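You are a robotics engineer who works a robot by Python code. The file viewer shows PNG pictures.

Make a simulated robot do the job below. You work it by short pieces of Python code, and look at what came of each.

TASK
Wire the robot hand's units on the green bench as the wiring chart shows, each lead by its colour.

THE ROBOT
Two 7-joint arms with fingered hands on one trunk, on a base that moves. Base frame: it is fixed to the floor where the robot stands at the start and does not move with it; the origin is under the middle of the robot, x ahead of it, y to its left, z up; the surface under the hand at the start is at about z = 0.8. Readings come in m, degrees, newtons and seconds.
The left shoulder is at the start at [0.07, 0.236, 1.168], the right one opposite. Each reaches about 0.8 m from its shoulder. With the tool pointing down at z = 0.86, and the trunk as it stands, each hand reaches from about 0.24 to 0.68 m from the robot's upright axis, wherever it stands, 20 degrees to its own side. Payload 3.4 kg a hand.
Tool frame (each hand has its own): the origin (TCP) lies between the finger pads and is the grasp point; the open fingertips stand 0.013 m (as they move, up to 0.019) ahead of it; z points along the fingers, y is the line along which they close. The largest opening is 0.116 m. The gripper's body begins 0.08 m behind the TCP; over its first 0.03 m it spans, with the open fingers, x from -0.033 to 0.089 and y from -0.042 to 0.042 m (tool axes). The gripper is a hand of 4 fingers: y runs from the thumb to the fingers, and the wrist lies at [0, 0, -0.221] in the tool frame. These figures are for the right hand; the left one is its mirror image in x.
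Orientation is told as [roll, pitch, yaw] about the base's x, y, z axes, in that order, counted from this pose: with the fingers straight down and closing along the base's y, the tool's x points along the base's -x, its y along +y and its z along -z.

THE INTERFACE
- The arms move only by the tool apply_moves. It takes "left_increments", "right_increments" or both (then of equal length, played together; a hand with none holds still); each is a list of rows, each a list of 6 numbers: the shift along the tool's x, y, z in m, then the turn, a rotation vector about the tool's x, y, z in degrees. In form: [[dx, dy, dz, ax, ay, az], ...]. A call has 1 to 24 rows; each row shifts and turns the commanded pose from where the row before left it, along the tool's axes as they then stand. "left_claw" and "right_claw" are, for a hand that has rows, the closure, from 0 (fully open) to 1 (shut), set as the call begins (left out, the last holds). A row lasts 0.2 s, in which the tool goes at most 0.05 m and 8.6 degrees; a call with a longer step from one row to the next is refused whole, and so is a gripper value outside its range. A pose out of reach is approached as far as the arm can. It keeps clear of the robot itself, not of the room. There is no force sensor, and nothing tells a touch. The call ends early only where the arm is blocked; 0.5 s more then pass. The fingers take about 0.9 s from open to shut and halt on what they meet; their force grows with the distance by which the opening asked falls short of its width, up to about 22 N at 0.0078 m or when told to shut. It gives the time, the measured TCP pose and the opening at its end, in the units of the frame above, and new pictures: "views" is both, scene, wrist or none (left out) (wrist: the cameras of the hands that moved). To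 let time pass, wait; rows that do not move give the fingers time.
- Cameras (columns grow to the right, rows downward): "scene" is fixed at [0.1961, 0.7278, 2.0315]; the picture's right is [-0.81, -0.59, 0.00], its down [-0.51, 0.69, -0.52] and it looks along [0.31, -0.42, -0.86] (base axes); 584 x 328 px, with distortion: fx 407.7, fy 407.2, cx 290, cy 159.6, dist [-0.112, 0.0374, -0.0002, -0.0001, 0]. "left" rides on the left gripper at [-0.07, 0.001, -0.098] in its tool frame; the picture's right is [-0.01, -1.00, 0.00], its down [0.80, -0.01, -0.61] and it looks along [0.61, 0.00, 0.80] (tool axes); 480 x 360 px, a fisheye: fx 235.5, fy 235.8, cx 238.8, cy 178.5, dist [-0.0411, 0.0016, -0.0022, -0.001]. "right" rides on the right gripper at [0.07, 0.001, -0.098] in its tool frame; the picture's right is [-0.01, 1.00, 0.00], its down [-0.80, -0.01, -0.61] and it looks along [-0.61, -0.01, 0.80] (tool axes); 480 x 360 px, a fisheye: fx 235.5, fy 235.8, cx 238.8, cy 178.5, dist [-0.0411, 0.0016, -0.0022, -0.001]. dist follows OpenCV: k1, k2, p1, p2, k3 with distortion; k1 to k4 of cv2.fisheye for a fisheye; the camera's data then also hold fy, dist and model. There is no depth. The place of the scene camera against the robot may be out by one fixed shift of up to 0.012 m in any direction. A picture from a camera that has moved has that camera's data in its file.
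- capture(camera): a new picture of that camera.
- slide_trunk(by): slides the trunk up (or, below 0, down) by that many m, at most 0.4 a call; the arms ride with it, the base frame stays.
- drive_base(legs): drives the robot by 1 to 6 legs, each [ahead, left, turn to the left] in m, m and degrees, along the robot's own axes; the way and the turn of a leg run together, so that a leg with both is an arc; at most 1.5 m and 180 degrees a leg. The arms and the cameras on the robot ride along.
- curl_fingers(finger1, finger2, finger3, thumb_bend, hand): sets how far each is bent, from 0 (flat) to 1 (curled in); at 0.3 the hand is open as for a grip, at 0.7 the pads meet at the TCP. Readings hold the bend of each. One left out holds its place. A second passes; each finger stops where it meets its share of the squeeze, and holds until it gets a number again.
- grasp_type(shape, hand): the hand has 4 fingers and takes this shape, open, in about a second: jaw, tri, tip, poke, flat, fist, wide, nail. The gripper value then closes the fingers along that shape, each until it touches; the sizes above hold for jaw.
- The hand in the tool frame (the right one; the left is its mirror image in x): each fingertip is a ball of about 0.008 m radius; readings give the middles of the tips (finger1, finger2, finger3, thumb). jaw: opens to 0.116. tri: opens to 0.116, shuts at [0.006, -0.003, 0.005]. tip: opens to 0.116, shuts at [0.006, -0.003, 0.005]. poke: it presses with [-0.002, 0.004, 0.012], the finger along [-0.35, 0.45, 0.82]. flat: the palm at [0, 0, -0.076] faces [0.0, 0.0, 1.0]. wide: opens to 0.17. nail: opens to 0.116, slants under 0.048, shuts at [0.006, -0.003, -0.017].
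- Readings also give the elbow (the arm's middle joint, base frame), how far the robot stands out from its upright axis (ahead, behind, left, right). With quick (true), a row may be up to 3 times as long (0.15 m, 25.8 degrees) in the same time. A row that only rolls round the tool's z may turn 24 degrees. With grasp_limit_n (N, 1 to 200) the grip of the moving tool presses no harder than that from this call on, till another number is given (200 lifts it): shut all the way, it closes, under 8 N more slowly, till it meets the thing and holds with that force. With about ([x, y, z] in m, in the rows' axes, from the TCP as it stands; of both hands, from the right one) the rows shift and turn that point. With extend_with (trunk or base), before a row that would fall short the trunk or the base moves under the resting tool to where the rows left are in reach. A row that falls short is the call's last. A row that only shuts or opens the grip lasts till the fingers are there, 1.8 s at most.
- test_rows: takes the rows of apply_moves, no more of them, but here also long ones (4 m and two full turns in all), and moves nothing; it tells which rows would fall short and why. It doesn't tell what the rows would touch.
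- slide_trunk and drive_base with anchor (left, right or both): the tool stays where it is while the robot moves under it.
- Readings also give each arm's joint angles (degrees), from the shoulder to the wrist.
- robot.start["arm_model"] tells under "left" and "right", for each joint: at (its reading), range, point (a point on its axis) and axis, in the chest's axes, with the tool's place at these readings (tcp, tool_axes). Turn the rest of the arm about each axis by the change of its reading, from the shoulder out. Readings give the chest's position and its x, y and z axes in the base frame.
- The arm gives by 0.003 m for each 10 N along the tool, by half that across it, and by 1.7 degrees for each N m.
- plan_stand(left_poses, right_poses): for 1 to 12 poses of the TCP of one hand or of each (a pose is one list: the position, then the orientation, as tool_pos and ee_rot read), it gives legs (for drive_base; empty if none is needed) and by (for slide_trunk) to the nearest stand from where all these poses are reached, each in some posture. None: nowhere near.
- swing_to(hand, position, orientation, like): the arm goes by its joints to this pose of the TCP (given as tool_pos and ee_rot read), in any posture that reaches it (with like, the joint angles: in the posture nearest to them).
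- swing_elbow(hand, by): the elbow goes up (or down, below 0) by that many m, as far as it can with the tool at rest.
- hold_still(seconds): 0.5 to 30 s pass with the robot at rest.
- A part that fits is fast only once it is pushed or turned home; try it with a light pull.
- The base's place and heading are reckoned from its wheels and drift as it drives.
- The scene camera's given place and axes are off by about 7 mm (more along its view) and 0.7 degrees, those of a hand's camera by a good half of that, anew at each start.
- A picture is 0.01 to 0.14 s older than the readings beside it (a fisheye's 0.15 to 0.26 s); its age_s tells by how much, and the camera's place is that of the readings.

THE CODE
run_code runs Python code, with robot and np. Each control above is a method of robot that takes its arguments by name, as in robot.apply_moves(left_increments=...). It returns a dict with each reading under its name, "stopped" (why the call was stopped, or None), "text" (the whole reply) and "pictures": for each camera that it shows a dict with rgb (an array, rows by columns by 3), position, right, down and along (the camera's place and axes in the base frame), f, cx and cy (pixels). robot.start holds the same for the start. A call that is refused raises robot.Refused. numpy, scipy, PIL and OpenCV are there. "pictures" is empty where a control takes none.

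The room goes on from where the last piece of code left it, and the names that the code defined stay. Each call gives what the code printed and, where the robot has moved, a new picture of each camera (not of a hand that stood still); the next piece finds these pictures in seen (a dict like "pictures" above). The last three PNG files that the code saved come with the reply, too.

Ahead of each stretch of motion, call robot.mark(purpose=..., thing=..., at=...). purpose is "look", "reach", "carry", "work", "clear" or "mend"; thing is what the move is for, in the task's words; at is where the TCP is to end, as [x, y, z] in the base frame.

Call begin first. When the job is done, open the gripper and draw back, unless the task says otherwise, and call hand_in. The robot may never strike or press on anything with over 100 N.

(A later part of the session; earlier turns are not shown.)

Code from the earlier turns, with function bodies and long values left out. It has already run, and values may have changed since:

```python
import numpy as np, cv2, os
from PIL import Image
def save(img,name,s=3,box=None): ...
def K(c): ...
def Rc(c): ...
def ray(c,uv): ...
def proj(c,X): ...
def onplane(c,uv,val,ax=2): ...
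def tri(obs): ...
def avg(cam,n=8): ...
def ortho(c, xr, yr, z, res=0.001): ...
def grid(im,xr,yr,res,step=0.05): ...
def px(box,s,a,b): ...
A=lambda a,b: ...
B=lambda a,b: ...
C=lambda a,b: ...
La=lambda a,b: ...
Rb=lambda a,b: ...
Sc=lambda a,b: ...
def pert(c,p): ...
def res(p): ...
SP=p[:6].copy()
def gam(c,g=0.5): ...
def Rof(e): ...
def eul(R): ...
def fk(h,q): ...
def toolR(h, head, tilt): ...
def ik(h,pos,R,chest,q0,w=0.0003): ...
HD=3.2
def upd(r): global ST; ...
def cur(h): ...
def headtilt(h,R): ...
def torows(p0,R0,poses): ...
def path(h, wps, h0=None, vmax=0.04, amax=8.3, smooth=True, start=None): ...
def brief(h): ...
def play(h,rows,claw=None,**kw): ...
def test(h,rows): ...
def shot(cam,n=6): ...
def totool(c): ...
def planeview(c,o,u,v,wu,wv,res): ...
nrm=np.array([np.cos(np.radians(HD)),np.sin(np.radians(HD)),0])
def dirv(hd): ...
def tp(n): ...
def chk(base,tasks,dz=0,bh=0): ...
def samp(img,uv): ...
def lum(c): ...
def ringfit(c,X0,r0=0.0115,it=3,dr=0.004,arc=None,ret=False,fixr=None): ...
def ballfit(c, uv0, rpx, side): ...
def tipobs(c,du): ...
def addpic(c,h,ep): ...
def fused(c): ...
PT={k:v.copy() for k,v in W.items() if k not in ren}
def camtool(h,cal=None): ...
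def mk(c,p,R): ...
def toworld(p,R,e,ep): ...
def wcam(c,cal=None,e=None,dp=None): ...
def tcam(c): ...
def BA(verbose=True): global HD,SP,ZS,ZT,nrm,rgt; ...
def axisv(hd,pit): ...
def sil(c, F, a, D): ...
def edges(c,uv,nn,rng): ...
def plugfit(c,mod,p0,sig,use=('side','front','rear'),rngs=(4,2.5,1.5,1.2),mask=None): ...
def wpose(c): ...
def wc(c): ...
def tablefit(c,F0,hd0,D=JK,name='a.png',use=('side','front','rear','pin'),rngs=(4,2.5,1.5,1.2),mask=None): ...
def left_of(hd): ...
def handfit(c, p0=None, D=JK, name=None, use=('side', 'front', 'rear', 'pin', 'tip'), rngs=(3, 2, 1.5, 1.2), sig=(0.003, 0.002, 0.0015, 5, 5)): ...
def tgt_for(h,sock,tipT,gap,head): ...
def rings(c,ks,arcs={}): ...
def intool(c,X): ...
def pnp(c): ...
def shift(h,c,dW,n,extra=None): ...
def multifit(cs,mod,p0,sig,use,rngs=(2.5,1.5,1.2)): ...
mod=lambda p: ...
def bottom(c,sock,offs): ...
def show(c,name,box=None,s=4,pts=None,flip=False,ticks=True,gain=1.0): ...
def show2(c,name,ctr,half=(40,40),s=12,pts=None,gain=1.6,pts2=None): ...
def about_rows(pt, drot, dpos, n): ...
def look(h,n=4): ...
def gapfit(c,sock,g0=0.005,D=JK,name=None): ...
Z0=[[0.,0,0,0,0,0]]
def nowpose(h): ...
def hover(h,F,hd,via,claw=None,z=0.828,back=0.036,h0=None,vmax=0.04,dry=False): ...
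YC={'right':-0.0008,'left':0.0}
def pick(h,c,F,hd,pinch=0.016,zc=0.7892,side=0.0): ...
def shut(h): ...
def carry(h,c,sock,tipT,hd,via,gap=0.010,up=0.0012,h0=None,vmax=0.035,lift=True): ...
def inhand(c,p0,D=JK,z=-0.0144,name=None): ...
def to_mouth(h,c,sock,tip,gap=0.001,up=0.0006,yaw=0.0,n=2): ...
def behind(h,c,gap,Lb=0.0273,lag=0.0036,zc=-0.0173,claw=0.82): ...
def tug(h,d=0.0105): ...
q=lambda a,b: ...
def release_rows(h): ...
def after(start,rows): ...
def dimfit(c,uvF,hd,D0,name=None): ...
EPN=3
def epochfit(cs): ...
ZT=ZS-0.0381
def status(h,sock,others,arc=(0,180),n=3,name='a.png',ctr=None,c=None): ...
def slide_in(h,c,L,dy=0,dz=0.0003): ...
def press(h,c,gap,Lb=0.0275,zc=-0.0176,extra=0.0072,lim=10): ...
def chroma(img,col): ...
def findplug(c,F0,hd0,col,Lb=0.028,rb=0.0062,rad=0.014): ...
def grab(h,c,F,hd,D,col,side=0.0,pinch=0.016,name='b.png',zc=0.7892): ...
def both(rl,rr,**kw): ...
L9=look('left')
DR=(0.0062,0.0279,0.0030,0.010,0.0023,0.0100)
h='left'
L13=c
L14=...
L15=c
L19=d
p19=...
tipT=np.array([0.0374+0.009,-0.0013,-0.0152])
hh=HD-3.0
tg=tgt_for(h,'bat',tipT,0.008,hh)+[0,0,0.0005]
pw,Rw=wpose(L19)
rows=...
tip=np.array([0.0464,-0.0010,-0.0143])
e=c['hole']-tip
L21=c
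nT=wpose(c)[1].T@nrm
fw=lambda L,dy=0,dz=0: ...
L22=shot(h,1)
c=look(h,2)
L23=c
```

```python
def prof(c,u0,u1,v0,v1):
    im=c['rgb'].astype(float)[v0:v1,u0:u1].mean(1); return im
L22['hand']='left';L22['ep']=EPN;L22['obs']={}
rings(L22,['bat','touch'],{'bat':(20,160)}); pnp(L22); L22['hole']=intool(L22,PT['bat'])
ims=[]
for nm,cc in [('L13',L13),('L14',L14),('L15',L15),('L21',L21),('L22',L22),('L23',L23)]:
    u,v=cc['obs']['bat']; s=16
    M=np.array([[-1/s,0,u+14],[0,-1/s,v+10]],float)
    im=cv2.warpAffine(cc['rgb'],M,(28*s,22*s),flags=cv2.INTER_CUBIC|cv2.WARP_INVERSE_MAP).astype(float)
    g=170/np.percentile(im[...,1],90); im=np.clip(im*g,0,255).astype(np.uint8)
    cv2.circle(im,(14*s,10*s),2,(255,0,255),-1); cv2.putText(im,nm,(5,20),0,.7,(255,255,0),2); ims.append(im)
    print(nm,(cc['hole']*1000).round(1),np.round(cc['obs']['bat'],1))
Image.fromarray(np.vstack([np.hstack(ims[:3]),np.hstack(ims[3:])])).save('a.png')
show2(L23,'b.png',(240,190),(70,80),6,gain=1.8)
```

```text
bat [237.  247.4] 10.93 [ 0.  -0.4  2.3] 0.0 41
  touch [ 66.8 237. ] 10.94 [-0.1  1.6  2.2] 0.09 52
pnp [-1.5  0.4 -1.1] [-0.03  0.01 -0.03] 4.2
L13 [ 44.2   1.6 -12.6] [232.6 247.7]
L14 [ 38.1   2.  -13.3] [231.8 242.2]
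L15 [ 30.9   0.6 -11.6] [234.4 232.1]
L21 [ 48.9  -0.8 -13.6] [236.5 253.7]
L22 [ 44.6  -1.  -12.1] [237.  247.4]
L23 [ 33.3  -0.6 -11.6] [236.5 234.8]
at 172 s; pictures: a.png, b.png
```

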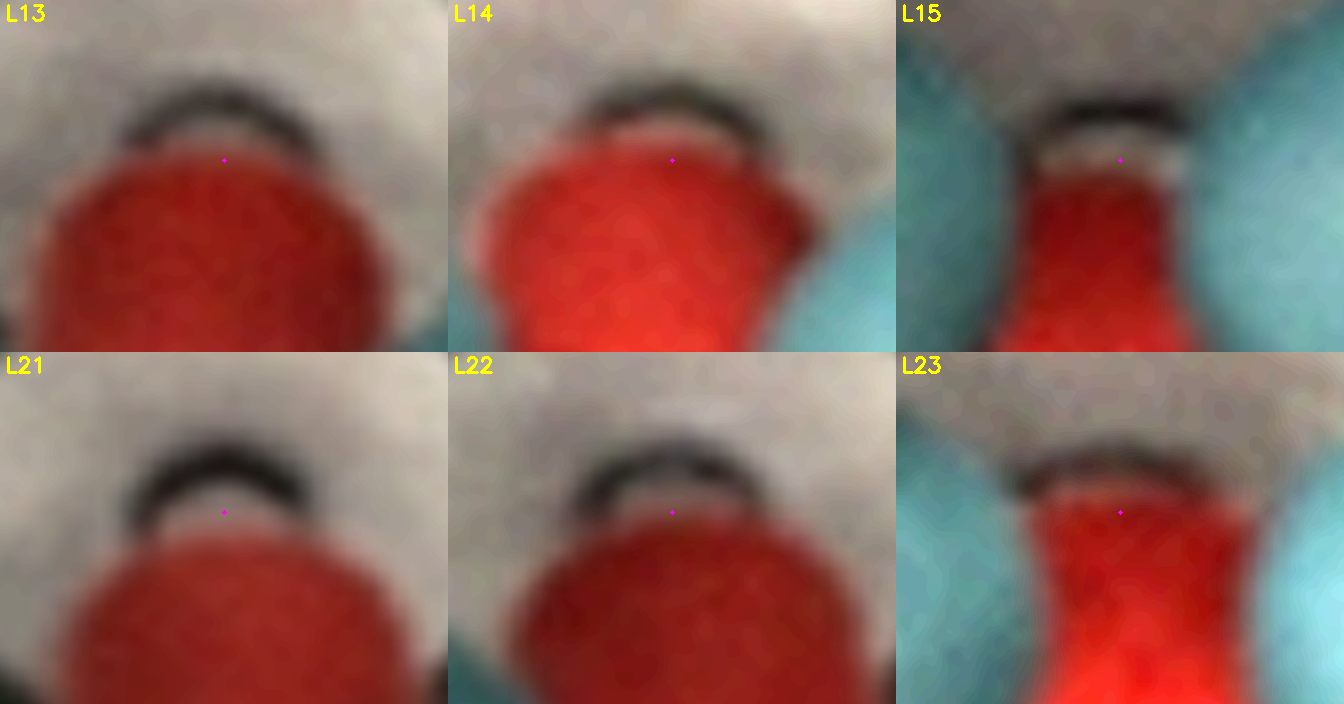

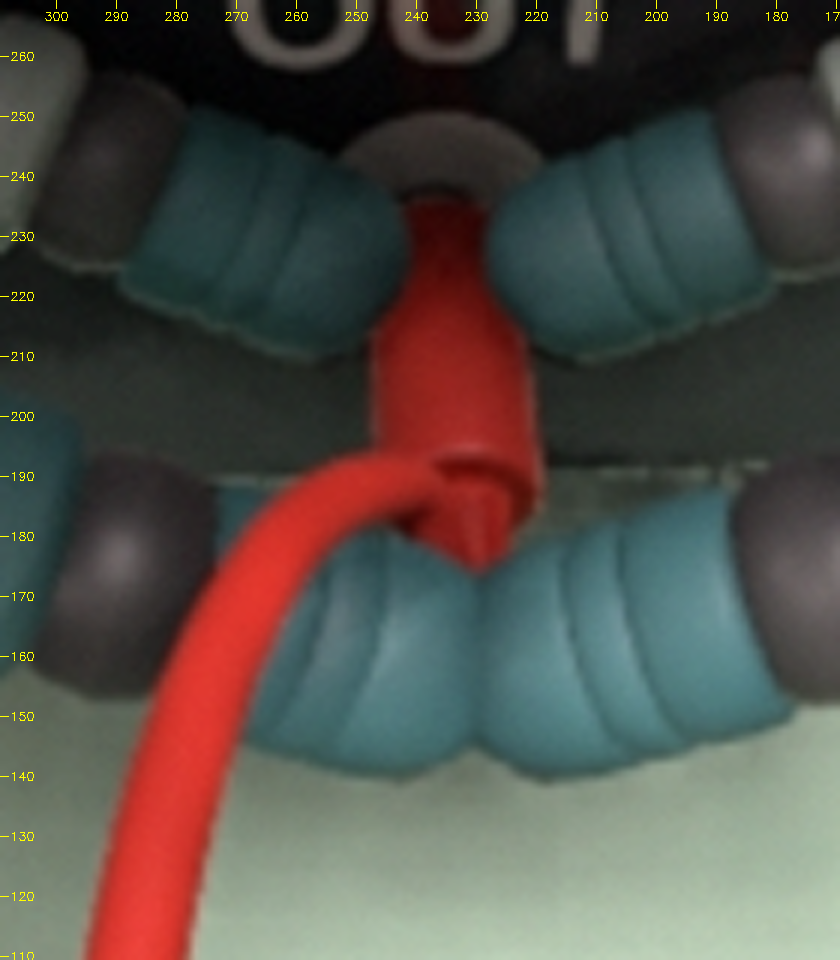

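```python
play(h,Z0*2+[[-0.002,0,0.001,0,0,0]],claw=0.83)
c=look(h,2); rings(c,['bat','touch'],{'bat':(10,170)}); pnp(c); c['hole']=intool(c,PT['bat']); print('hole',(c['hole']*1000).round(1),(c['tips']*1000).round(1).tolist())
show2(c,'a.png',(240,205),(50,55),8,gain=2.0,pts=[c['obs']['bat']]); L24=c
```

```text
left pos [0.6978 0.4401 0.8249] head/tilt [-0.7 -0.1] rot [-0.2, -0.1, 179.3] w 0.0203 q [82.8, 58.7, -103.4, 60.6, 96.4, -71.0, -89.1] elbow [0.4109, 0.4193, 1.1435] t 173.5 stopped None
  bat [237.5 233.3] 11.41 [-0.   0.5 -1.8] 0.02 36
  touch [ 59.1 225.1] 11.58 [ 0.1 -1.8 -2.6] 0.06 39
pnp [ 1.3 -0.6  0.8] [-0.09 -0.01  0.11] 4.2
hole [ 31.7  -1.  -11.8] [[-19.3, 17.6, -17.0], [18.7, 17.6, -17.2], [19.9, -19.1, -17.4], [-18.6, -18.2, -17.8]]
at 174 s; pictures: scene, left, a.png
```

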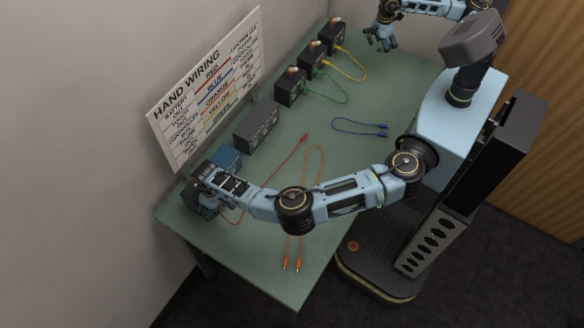

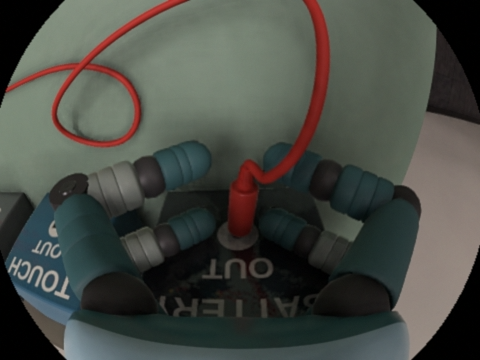

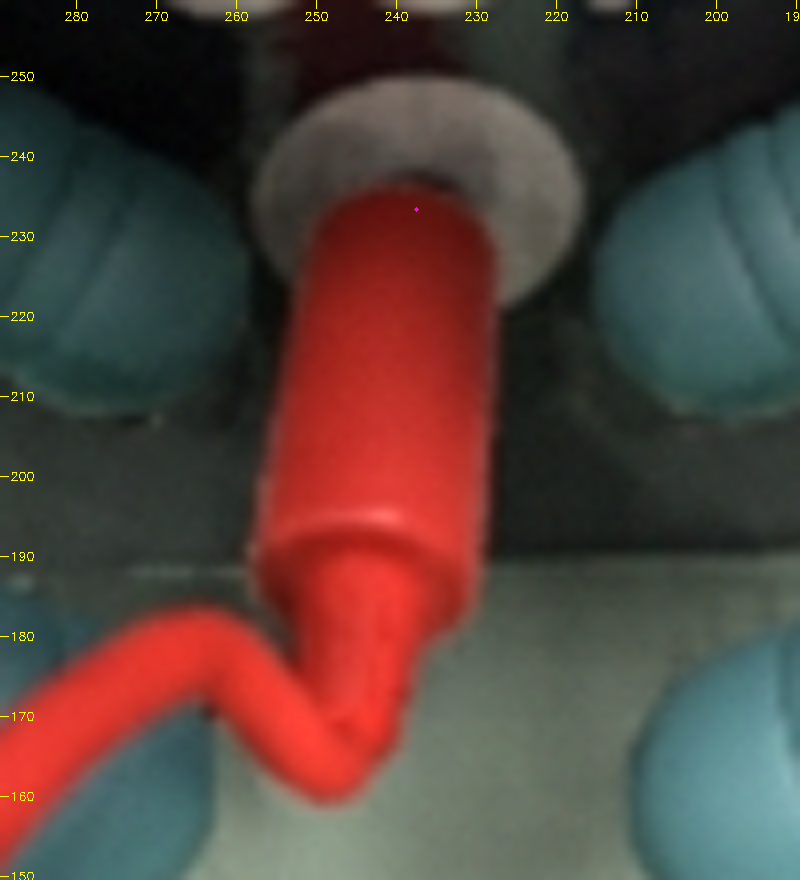

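```python
R=toolR(h,HD,0); want=np.array([0.0272+0.0279+0.006+0.003,YC[h]+0.0005,-0.0176]); tg=PT['bat']-R@want
pw,Rw=wpose(c)
mid=pw-0.017*Rw[:,0]+[0,0,-0.002]
rows=path(h,[(mid,-0.5,0)],start=(pw,Rw),vmax=0.01)+path(h,[(tg,HD,0)],start=(mid,toolR(h,-0.5,0)),vmax=0.01)+Z0
play(h,rows)
c=look(h,3); rings(c,['bat','touch'],{'bat':(0,180)}); pnp(c); c['hole']=intool(c,PT['bat']); print('hole',(c['hole']*1000).round(1),(c['tips']*1000).round(1).tolist())
show2(c,'a.png',(240,235),(50,55),8,gain=2.0,pts=[c['obs']['bat']]); L25=c
```

```text
left pos [0.6665 0.4388 0.8192] head/tilt [2.5 0.4] rot [-0.1, 0.4, -177.5] w 0.0203 q [82.6, 66.6, -103.7, 72.7, 93.4, -69.0, -81.5] elbow [0.3759, 0.441, 1.1471] t 174.8 stopped None
  bat [234.9 270.5] 11.43 [-0.1  1.3 -2.6] 0.01 62
  touch [ 71.1 253.6] 11.7 [-0.1  1.6 -0.5] 0.38 13
pnp [ 0.5 -0.9  1.7] [ 0.26 -0.04 -0.21] 14.2
hole [ 65.5   0.3 -16.7] [[-19.3, 17.6, -17.0], [18.7, 17.6, -17.2], [19.4, -18.4, -16.3], [-18.6, -18.2, -17.8]]
at 175 s; pictures: scene, left, a.png
```

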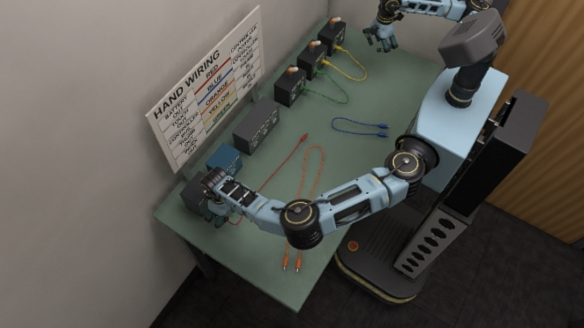

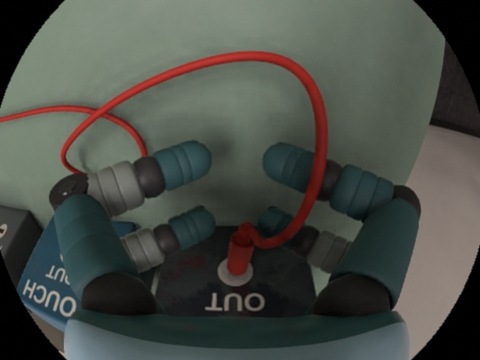

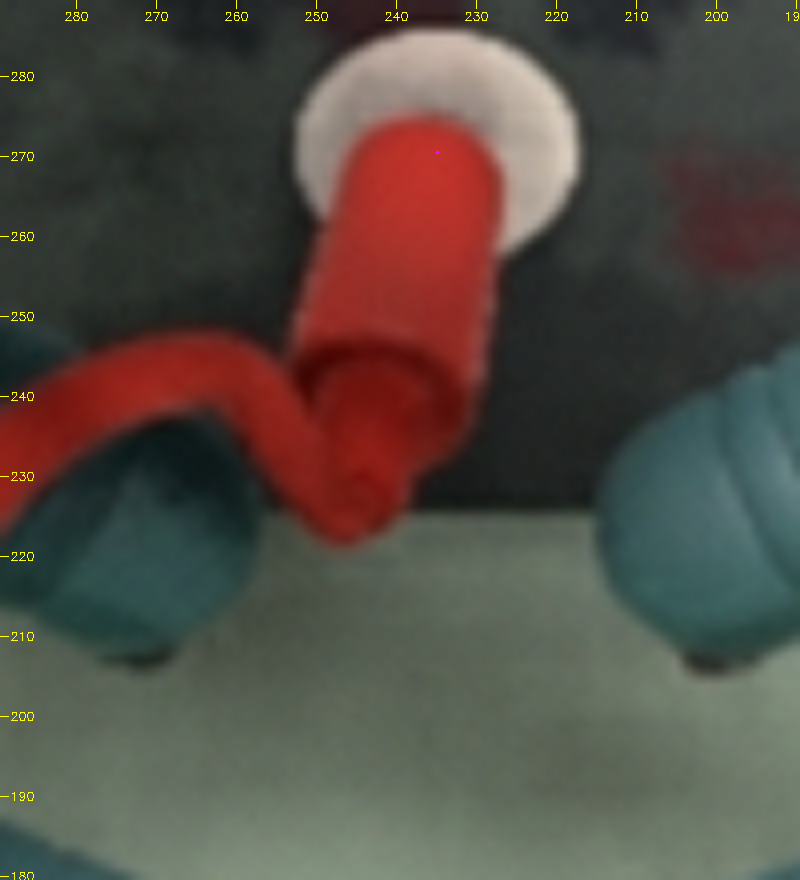

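```python
c['hole']=np.array([0.0635,0.0003,-0.0178])
press(h,c,0.0055,Lb=0.0279,zc=-0.0176,extra=0.0075,lim=10)
c=look(h,3); rings(c,['bat'],{'bat':(0,180)}); pnp(c); c['hole']=intool(c,PT['bat']); print('hole',(c['hole']*1000).round(1),(c['tips']*1000).round(1).tolist())
g=gapfit(c,'bat',0.001,DR,'b.png')
show2(c,'a.png',(240,235),(50,55),8,gain=2.0,pts=[c['obs']['bat']]); L26=c
```

```text
centre by [ 2.9  0.2 -0.2]
left pos [0.6707 0.438  0.8194] head/tilt [2.6 0.3] rot [0.1, 0.3, -177.4] w 0.0 q [82.4, 65.5, -103.5, 71.0, 93.8, -69.2, -82.2] elbow [0.3799, 0.4388, 1.1456] t 176.1 stopped None
left pos [0.6781 0.4393 0.8198] head/tilt [2.5 0.3] rot [0.1, 0.3, -177.5] w 0.0 q [81.8, 63.2, -102.9, 67.4, 94.6, -69.4, -83.5] elbow [0.3874, 0.4322, 1.1419] t 177.5 stopped None
  bat [233.3 264.2] 11.21 [-0.   0.1 -0.7] 0.01 51
pnp [ 0.3 -0.1  0.5] [ 0.   -0.01 -0.  ] 0.4
hole [ 53.9   1.2 -18.4] [[-19.2, 4.7, -18.2], [18.6, 8.1, -17.1], [19.7, -8.6, -16.6], [-19.4, -6.4, -17.5]]
gap mm -0.1 yaw [-2.]
at 177 s; pictures: scene, left, b.png, a.png
```

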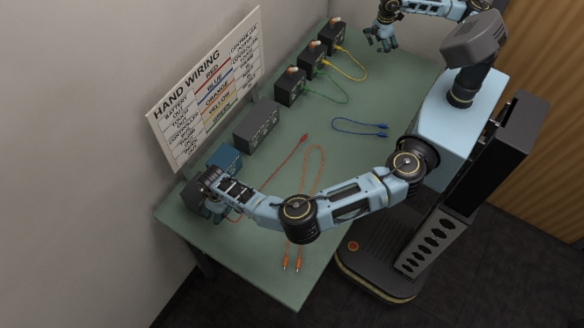

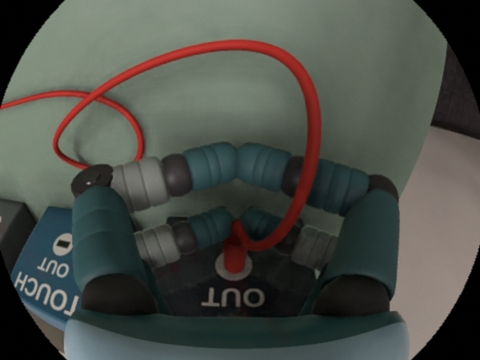

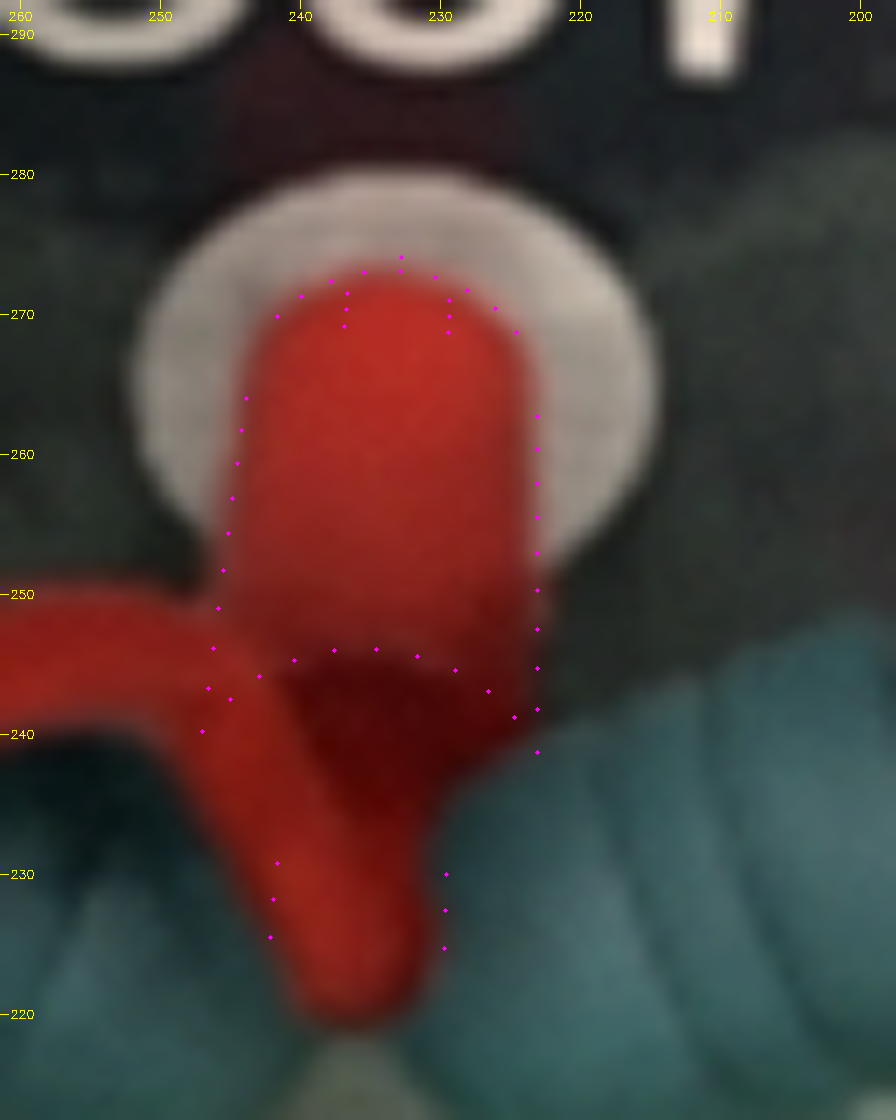

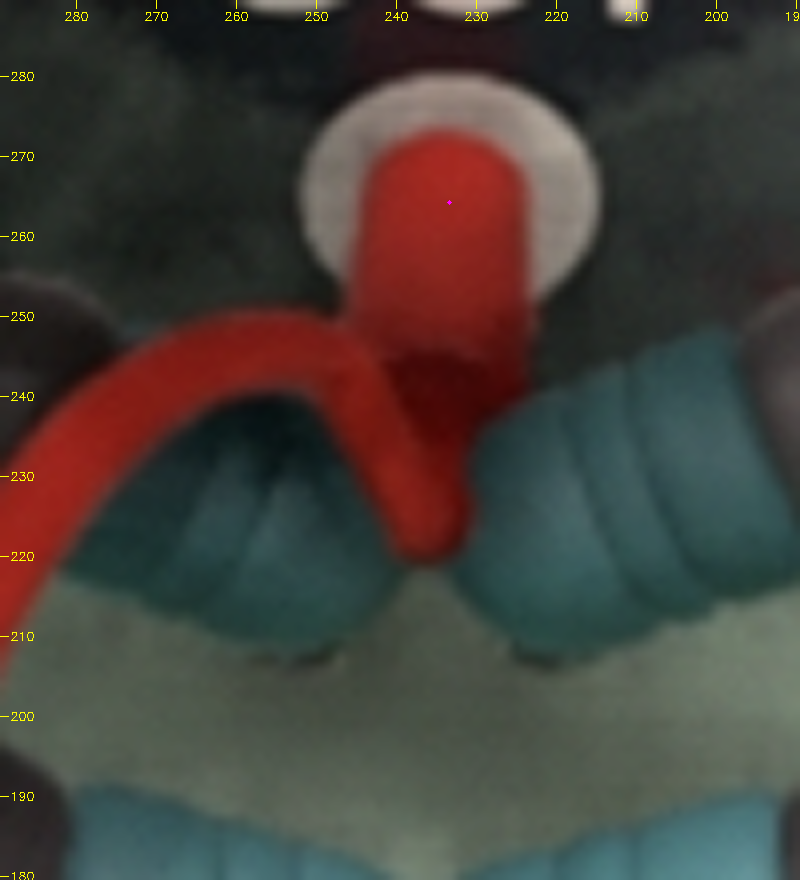

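```python
tug(h,0.009)
c=look(h,3); rings(c,['bat'],{'bat':(0,180)}); pnp(c); c['hole']=intool(c,PT['bat']); print('hole',(c['hole']*1000).round(1),(c['tips']*1000).round(1).tolist())
g=gapfit(c,'bat',0.001,DR,'b.png'); L27=c
```

```text
left pos [0.6749 0.4383 0.8198] head/tilt [2.5 0.3] rot [0.1, 0.3, -177.5] w 0.0 q [82.1, 64.9, -102.8, 70.1, 93.8, -69.7, -82.4] elbow [0.3838, 0.4373, 1.1451] t 178.6 stopped None
  bat [234.8 265.5] 11.18 [ 0.  -0.6 -0.2] 0.0 51
pnp [0.1 0.5 0.2] [-0.   -0.    0.02] 0.4
hole [ 56.6   0.2 -17.7] [[-19.1, 6.1, -18.0], [18.6, 8.1, -17.1], [19.7, -8.6, -16.6], [-19.4, -6.4, -17.5]]
gap mm -0.2 yaw [-0.4]
at 179 s; pictures: scene, left, b.png
```

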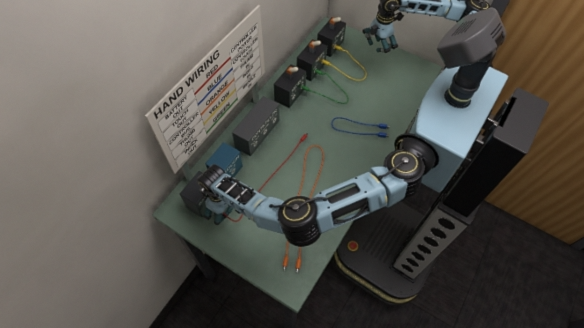

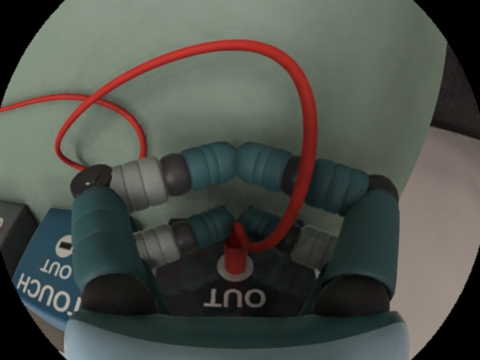

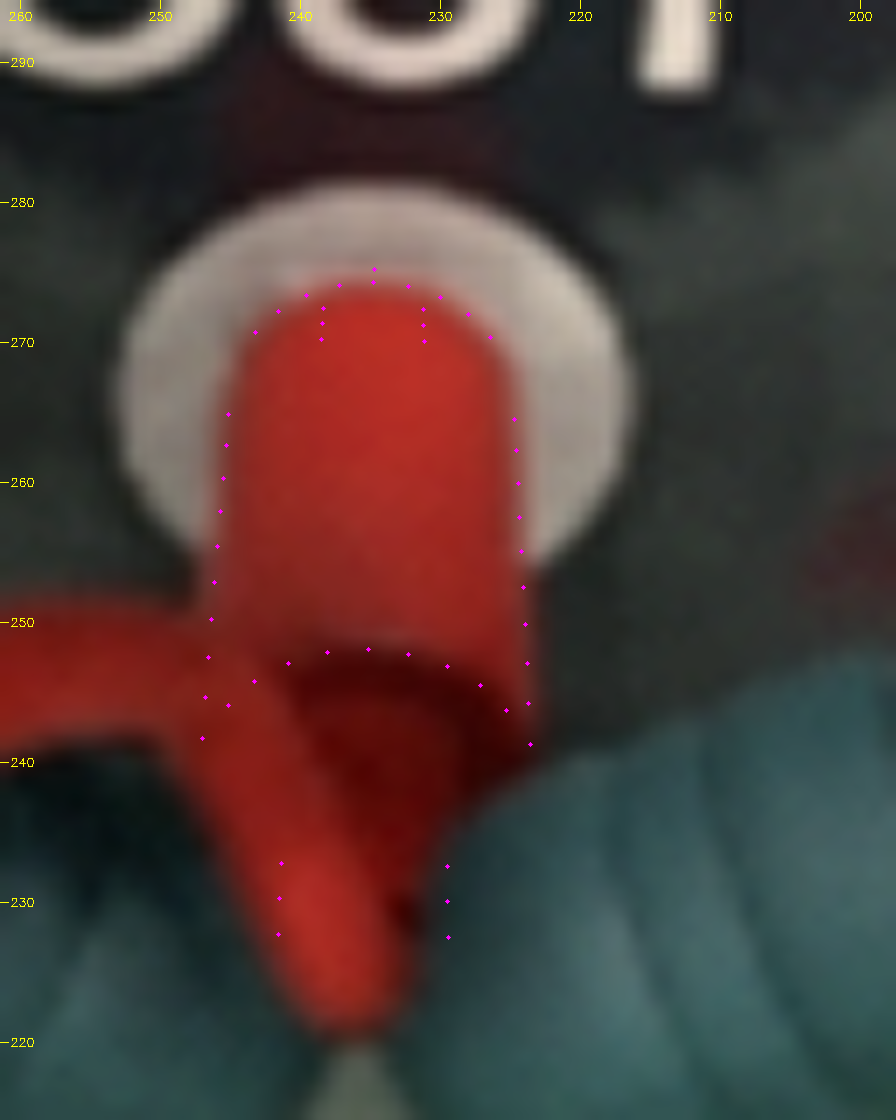

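```python
robot.mark(purpose='clear',thing="red plug in BATTERY OUT",at=[0.66,0.445,0.85])
play(h,Z0+[[-0.002,-0.003,0,0,0,0],[-0.003,-0.004,-0.002,0,0,0],[-0.003,-0.003,-0.006,0,0,0]]+Z0,claw=0.3)
c=look(h,2); L28=c; show(c,'a.png',s=2)
```

```text
left pos [0.6646 0.4488 0.8299] head/tilt [2.5 0.2] rot [0.2, 0.2, -177.5] w 0.0816 q [82.7, 67.4, -102.3, 71.9, 93.5, -70.7, -83.2] elbow [0.3745, 0.4403, 1.1459] t 180.8 stopped None
at 181 s; pictures: scene, left, a.png
```

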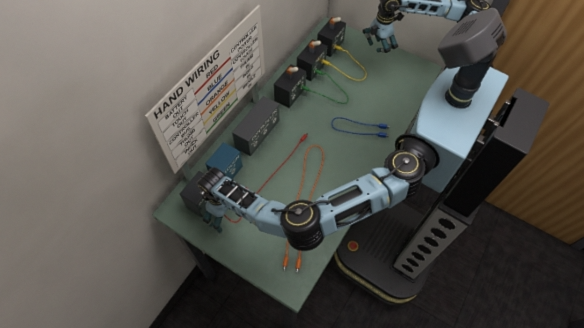

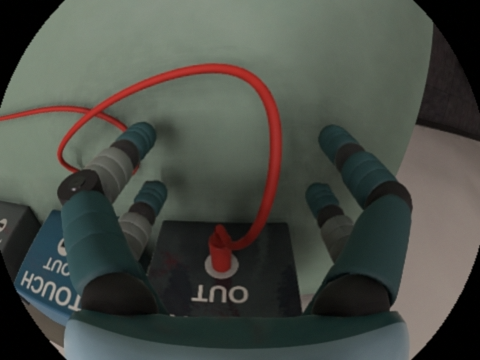

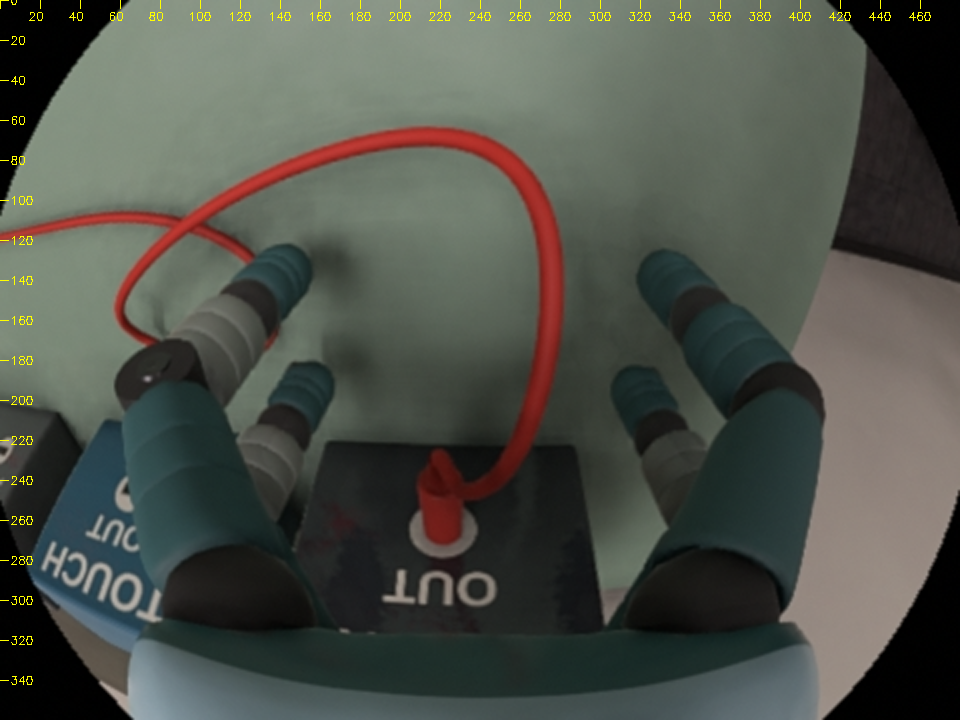

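```python
S=pert(avg('scene',6),SP)
xr,yr=(0.33,0.80),(-0.25,0.56)
Image.fromarray(grid(ortho(S,xr,yr,ZT+0.005,0.0007),xr,yr,0.0007)).save('a.png')
F,hd=findplug(S,np.array([0.630,0.033,ZT]),-91,'red',Lb=DR[1],rb=DR[0]) if False else (np.array([0.630,0.033,ZT+0.006]),-91)
Fb,hdb=findplug(L9,np.array([0.630,0.033,ZT]),-91,'red',Lb=DR[1],rb=DR[0],rad=0.01)
```

```text
found 1333 [0.6255 0.0233 0.8068] -107.0
at 181 s; pictures: a.png
```

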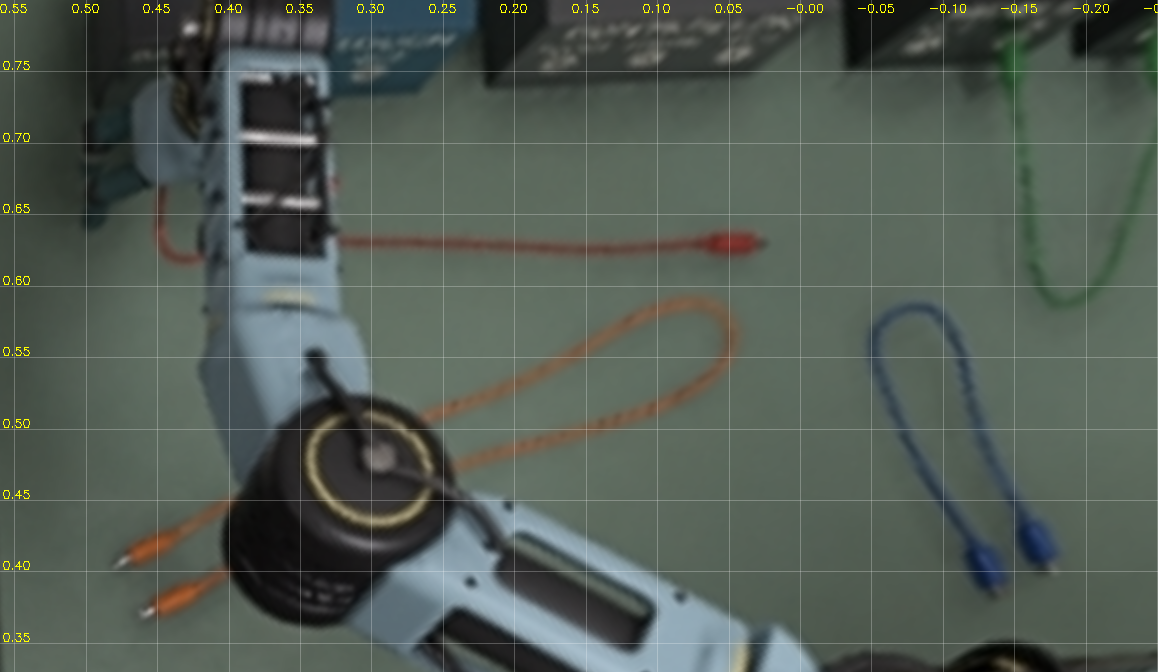

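```python
robot.mark(purpose='reach',thing="red lead's second plug",at=[0.632,0.065,0.79])
F,hd=np.array([0.630,0.033,ZT+0.0062]),-90.0
p0=nowpose(h)[0]
rows,tg=hover(h,F,hd,[(p0+[-0.008,0,0.075],0,0),(np.array([0.635,0.33,0.925]),-25,0),(np.array([0.63,0.13,0.90]),-80,0)],h0=0,vmax=0.045)
play(h,rows[:5]); play(h,rows[5:],claw=0.78)
c=look(h,3); L29=c
F,hd=findplug(c,F,hd,'red',Lb=DR[1],rb=DR[0]); F,hd=tablefit(c,F-0.003*dirv(hd),hd,D=DR,name='a.png'); print((intool(c,F)*1000).round(1))
```

```text
15 rows
every row is in reach
left fingertips at the last pose, as now bent (base frame): [[0.584, 0.084, 0.822], [0.583, 0.046, 0.822], [0.679, 0.046, 0.821], [0.681, 0.083, 0.821]]
left pos [0.6407 0.3193 0.9174] head/tilt [-28.3  -0.1] rot [0.0, -0.1, 151.7] w 0.0816 q [95.4, 70.1, -101.3, 100.5, 90.7, -83.5, -88.0] elbow [0.3613, 0.4489, 1.1736] t 182.3 stopped None
left pos [0.6339 0.0659 0.8248] head/tilt [-90.1  -0. ] rot [0.2, 0.0, 89.9] w 0.0255 q [84.7, 31.8, -104.9, 96.0, 83.5, -72.9, -114.1] elbow [0.4897, 0.3193, 1.1383] t 185.6 stopped None
found 2123 [0.6287 0.033  0.8068] -92.0
plug [ 6.29300e-01  3.49000e-02 -9.12182e+01] [1.000e-04 1.000e-04 3.376e-01]
[34.7  3.  18.6]
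at 186 s; pictures: scene, left, a.png
```

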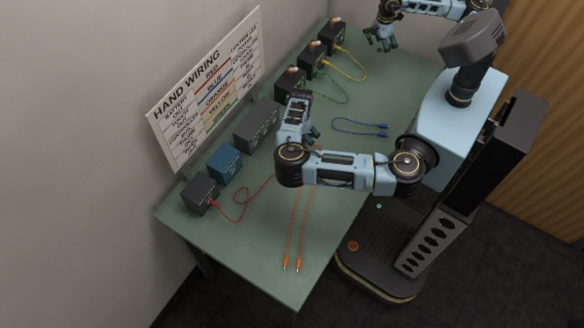

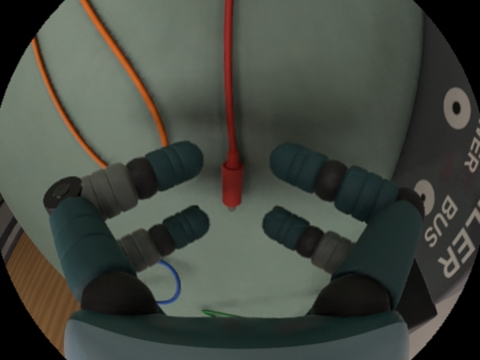

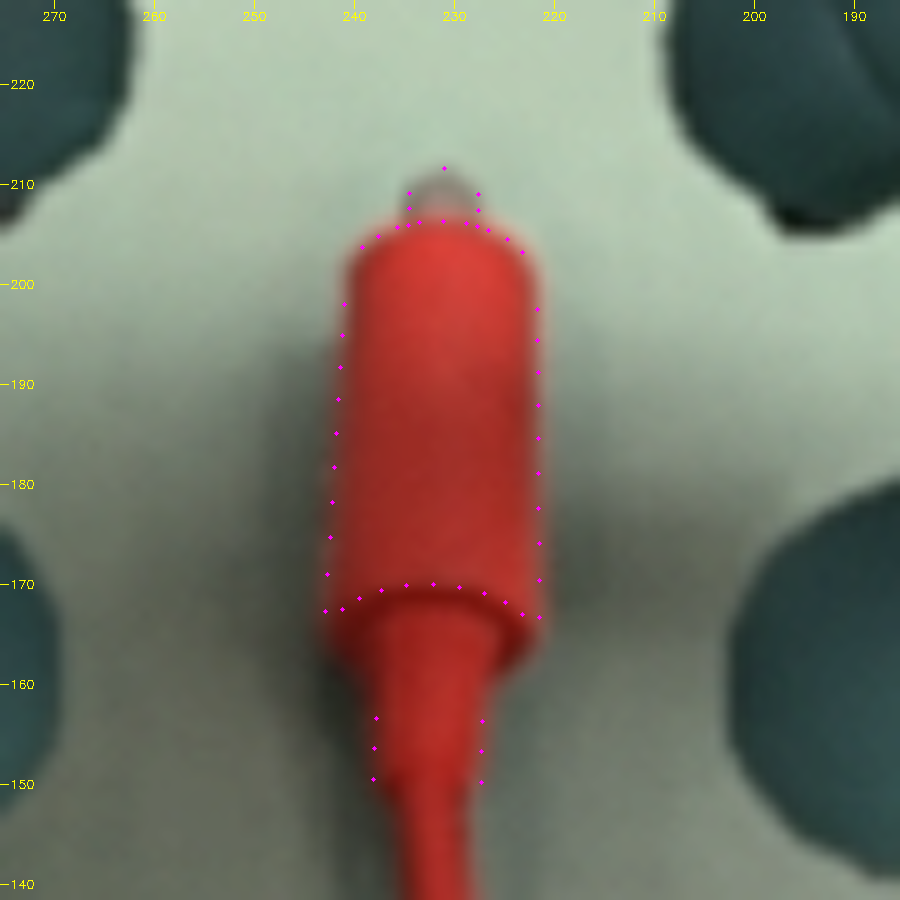

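```python
d=pick(h,c,F,hd,pinch=0.0175,zc=0.7890)
F1,hd1=findplug(d,F,hd,'red',Lb=DR[1],rb=DR[0],rad=0.008); F1,hd1=tablefit(d,F1-0.004*dirv(hd1),hd1,D=DR,name='c.png'); it=intool(d,F1); print('before shut',(it*1000).round(1)); L30=d
assert abs(it[1])<0.004 and 0.031<it[0]<0.040 and it[2]<-0.0135
robot.mark(purpose='carry',thing="red lead's second plug to CONTROLLER POWER",at=[0.692,0.119,0.825])
play(h,[[0,0,-0.0008,0,0,0]]+Z0*3,claw=1.0,grasp_limit_n=5)
d=look(h,2); print('shut',d['tips'].tolist(),wpose(d)[0].round(4)); L31=d
F2,hd2=tablefit(d,F1-wpose(d)[1][:,1]*it[1],hd1,D=DR,name='c.png',use=('side','front','rear')); it=intool(d,F2)
yaw=(hd2-headtilt(h,wpose(d)[1])[0]+180)%360-180; print('held',(it*1000).round(1),'yaw',round(yaw,1))
assert 0.030<it[0]<0.040 and abs(it[1])<0.003 and 0.022<abs(d['tips'][1,1]-d['tips'][2,1])<0.027
tipT=np.array([it[0]+DR[5],it[1],-0.0142])
VIA=[(np.array([0.630,0.085,0.86]),-60,0),(np.array([0.635,0.112,0.85]),-15,0)]
rows,tg=carry(h,d,'cPOWER',tipT,HD-yaw*0.7,VIA,gap=0.010,vmax=0.04,h0=-90,up=0.0008)
play(h,rows,claw=1.0,grasp_limit_n=4)
c=status(h,'cPOWER',['bus','cTOUCH'],n=2,name='a.png'); L32=c
pT,_,_,_=handfit(L31,[it[0],it[1],it[2],-yaw,0],D=DR,use=('side','front','rear'),rngs=(2.5,1.5,1.2),sig=(1e-5,.002,.003,5,10))
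p,F_,a_,im=handfit(c,pT,D=DR,use=('side','front','rear'),rngs=(3,2.5,1.5,1.2),sig=(1e-5,.002,.003,5,10),name='b.png')
```

```text
left pos [0.6306 0.0686 0.7916] head/tilt [-91.4   0.3] rot [0.0, 0.3, 88.6] w 0.0254 q [82.0, 30.8, -107.8, 93.9, 81.1, -68.6, -115.4] elbow [0.4867, 0.318, 1.1324] t 186.9 stopped None
down [[-0.0193, 0.0208, -0.0169], [0.019, 0.0212, -0.0175], [0.019, -0.0214, -0.0168], [-0.0189, -0.0215, -0.0166]] [0.6297 0.0714 0.7921]
found 2117 [0.6292 0.0289 0.8068] -91.21817778403052
plug [ 6.29500e-01  3.45000e-02 -9.15381e+01] [1.000e-04 1.000e-04 2.866e-01]
before shut [ 36.9  -0.5 -14.5]
left pos [0.6302 0.0681 0.7918] head/tilt [-91.4   0.2] rot [0.1, 0.2, 88.6] w 0.0004 q [82.0, 30.7, -107.7, 93.9, 81.1, -68.7, -115.4] elbow [0.4899, 0.3162, 1.1271] t 188.4 stopped None
shut [[-0.0187, 0.0084, -0.0178], [0.0184, 0.013, -0.0185], [0.0194, -0.0137, -0.0178], [-0.0188, -0.0059, -0.0173]] [0.628  0.0708 0.7922]
plug [ 6.27000e-01  3.44000e-02 -9.21585e+01] [1.00e-04 1.00e-04 4.07e-01]
held [ 36.5   0.3 -14.5] yaw -1.1
18 rows
every row is in reach
left fingertips at the last pose, as now bent (base frame): [[0.672, 0.108, 0.843], [0.71, 0.105, 0.844], [0.708, 0.131, 0.844], [0.671, 0.122, 0.843]]
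left pos [0.6901 0.1168 0.8245] head/tilt [2.9 0.2] rot [-0.4, 0.2, -177.1] w 0.0004 q [84.3, 33.3, -103.2, 83.7, 86.4, -73.4, -35.2] elbow [0.4839, 0.3285, 1.1339] t 192.4 stopped None
  cPOWER [236.7 261.2] 11.03 [ 0.  -0.3  1.1] 0.02 41
  bus [152.3 247.1] 11.98 [-0.2  3.2 -6.8] 0.35 24
  cTOUCH [325.1 238.6] 8.45 [ -0.1   1.2 -14.7] 0.28 7
pnp [-2.2  0.1  7.4] [ 1.   -0.18 -0.86] 1040.1
tips [[-18.7, 8.4, -17.8], [19.6, 11.7, -17.1], [19.2, -12.0, -17.0], [-18.8, -5.9, -17.3]] hole [58.1 -1.8 -6. ]
in hand [ 36.5   0.4 -14.5] [ 1.2 -0.1] sd [0.  0.1 0.1] [0.5 0.3] tip [ 46.5   0.6 -14.5]
in hand [ 36.5   0.1 -12.8] [-0.1 -2.7] sd [0.  0.2 0.1] [0.5 0.4] tip [ 46.5   0.1 -12.3]
at 192 s; pictures: scene, left, c.png, a.png, b.png
```

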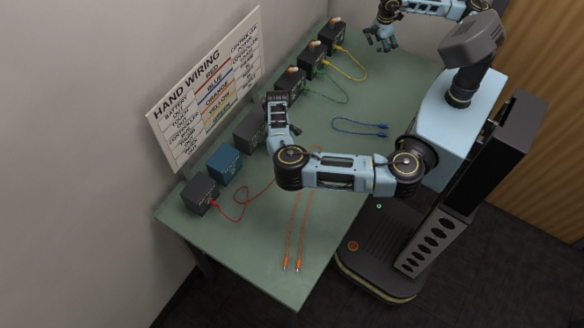

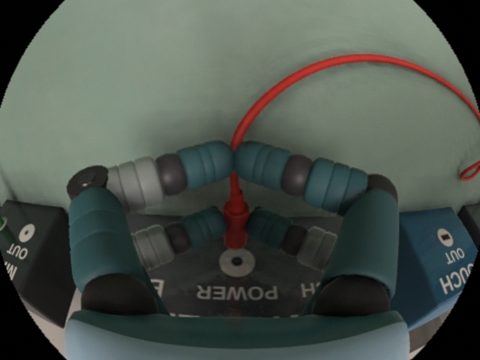

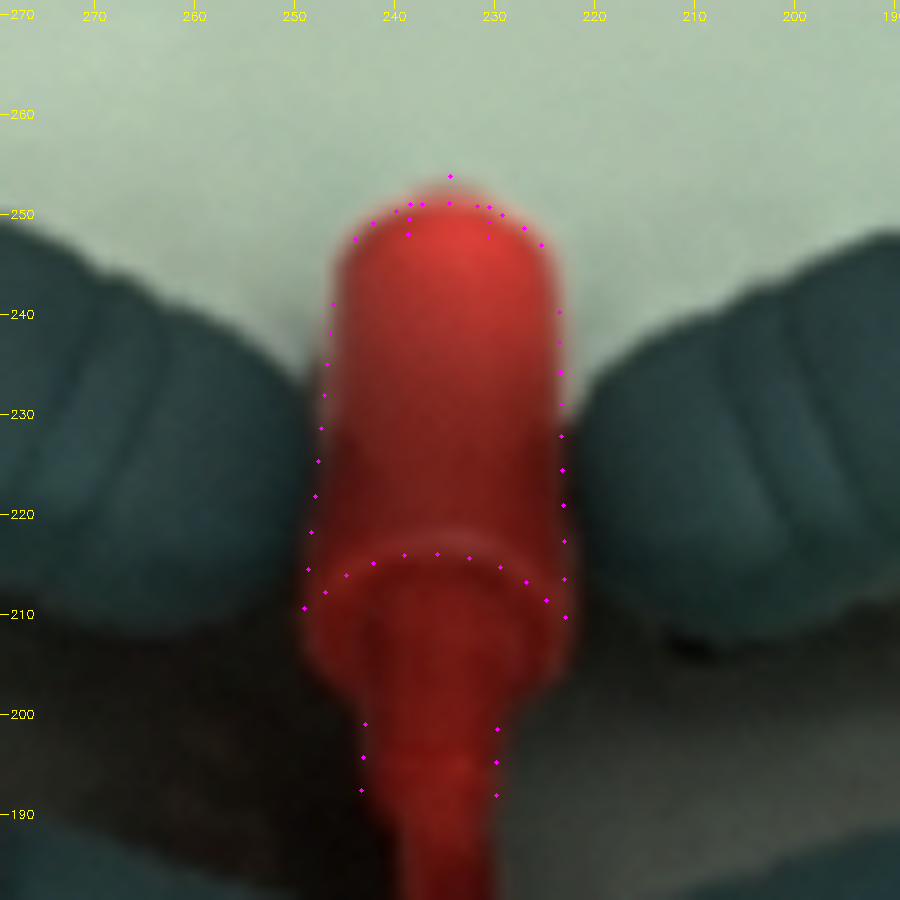

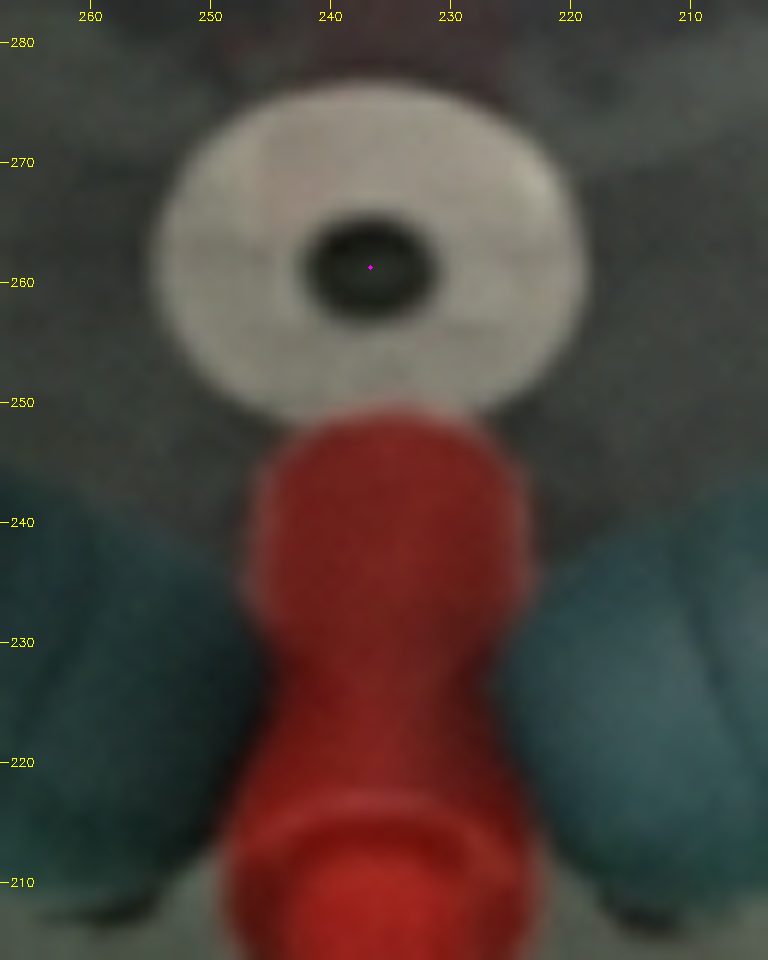

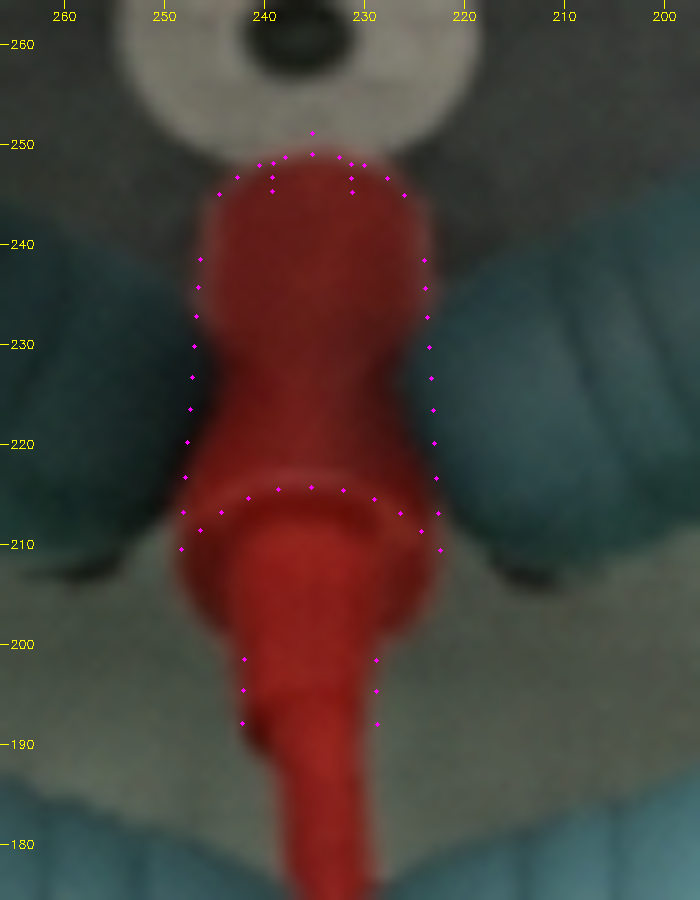

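```python
c.pop('dp',None); c['obs']={}
rings(c,['cPOWER','midOUT','touch'],{'cPOWER':(0,180)}); pnp(c); c['hole']=intool(c,PT['cPOWER']); print((c['hole']*1000).round(1))
tip=np.array([0.0462,0.0001,-0.0128])
robot.mark(purpose='work',thing="red plug into CONTROLLER POWER",at=[0.705,0.118,0.825])
assert abs(c['hole'][2]+0.0135)<0.003
play(h,to_mouth(h,c,'cPOWER',tip,gap=0.001,up=0.0003,yaw=0))
c=look(h,1); rings(c,['cPOWER','midOUT','touch'],{'cPOWER':(10,170)}); pnp(c); c['hole']=intool(c,PT['cPOWER']); e=c['hole']-tip; print('err',(e*1000).round(1),(c['tips']*1000).round(1).tolist())
show2(c,'a.png',(235,232),(32,40),12,gain=2.0,pts=[c['obs']['cPOWER']]); L33=c
```

```text
cPOWER [236.7 261.2] 11.03 [ 0.  -0.3  1.1] 0.02 41
  midOUT [ 26.2 232.4] 11.21 [ 0.  -0.5  0.5] 0.12 98
  touch [445.1 236.9] 11.13 [ 0.  -0.3  1.8] 0.18 68
pnp [-0.   0.2 -1. ] [-0.13  0.02  0.04] 2.1
[ 56.   -0.9 -14.7]
to mouth [ 8.8 -1.  -2.2]
left pos [0.6987 0.1186 0.8278] head/tilt [2.9 0.2] rot [-0.4, 0.2, -177.1] w 0.0004 q [84.3, 32.6, -102.7, 81.7, 87.0, -73.8, -36.8] elbow [0.4845, 0.3204, 1.1382] t 193.1 stopped None
  cPOWER [234.3 251.9] 10.78 [-0.   0.1  3.1] 0.08 35
  midOUT [ 23.7 225.4] 10.89 [-0.2  3.8  2.7] 0.12 102
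  touch [446.4 230. ] 11.01 [ 0.1 -2.5  3.2] 0.15 70
pnp [-1.8 -0.3 -1.6] [-0.09  0.03 -0.05] 7.1
err [3.4 0.5 0.9] [[-18.7, 8.4, -17.8], [19.6, 11.7, -17.1], [19.2, -12.0, -17.0], [-18.8, -5.9, -17.3]]
at 193 s; pictures: scene, left, a.png
```

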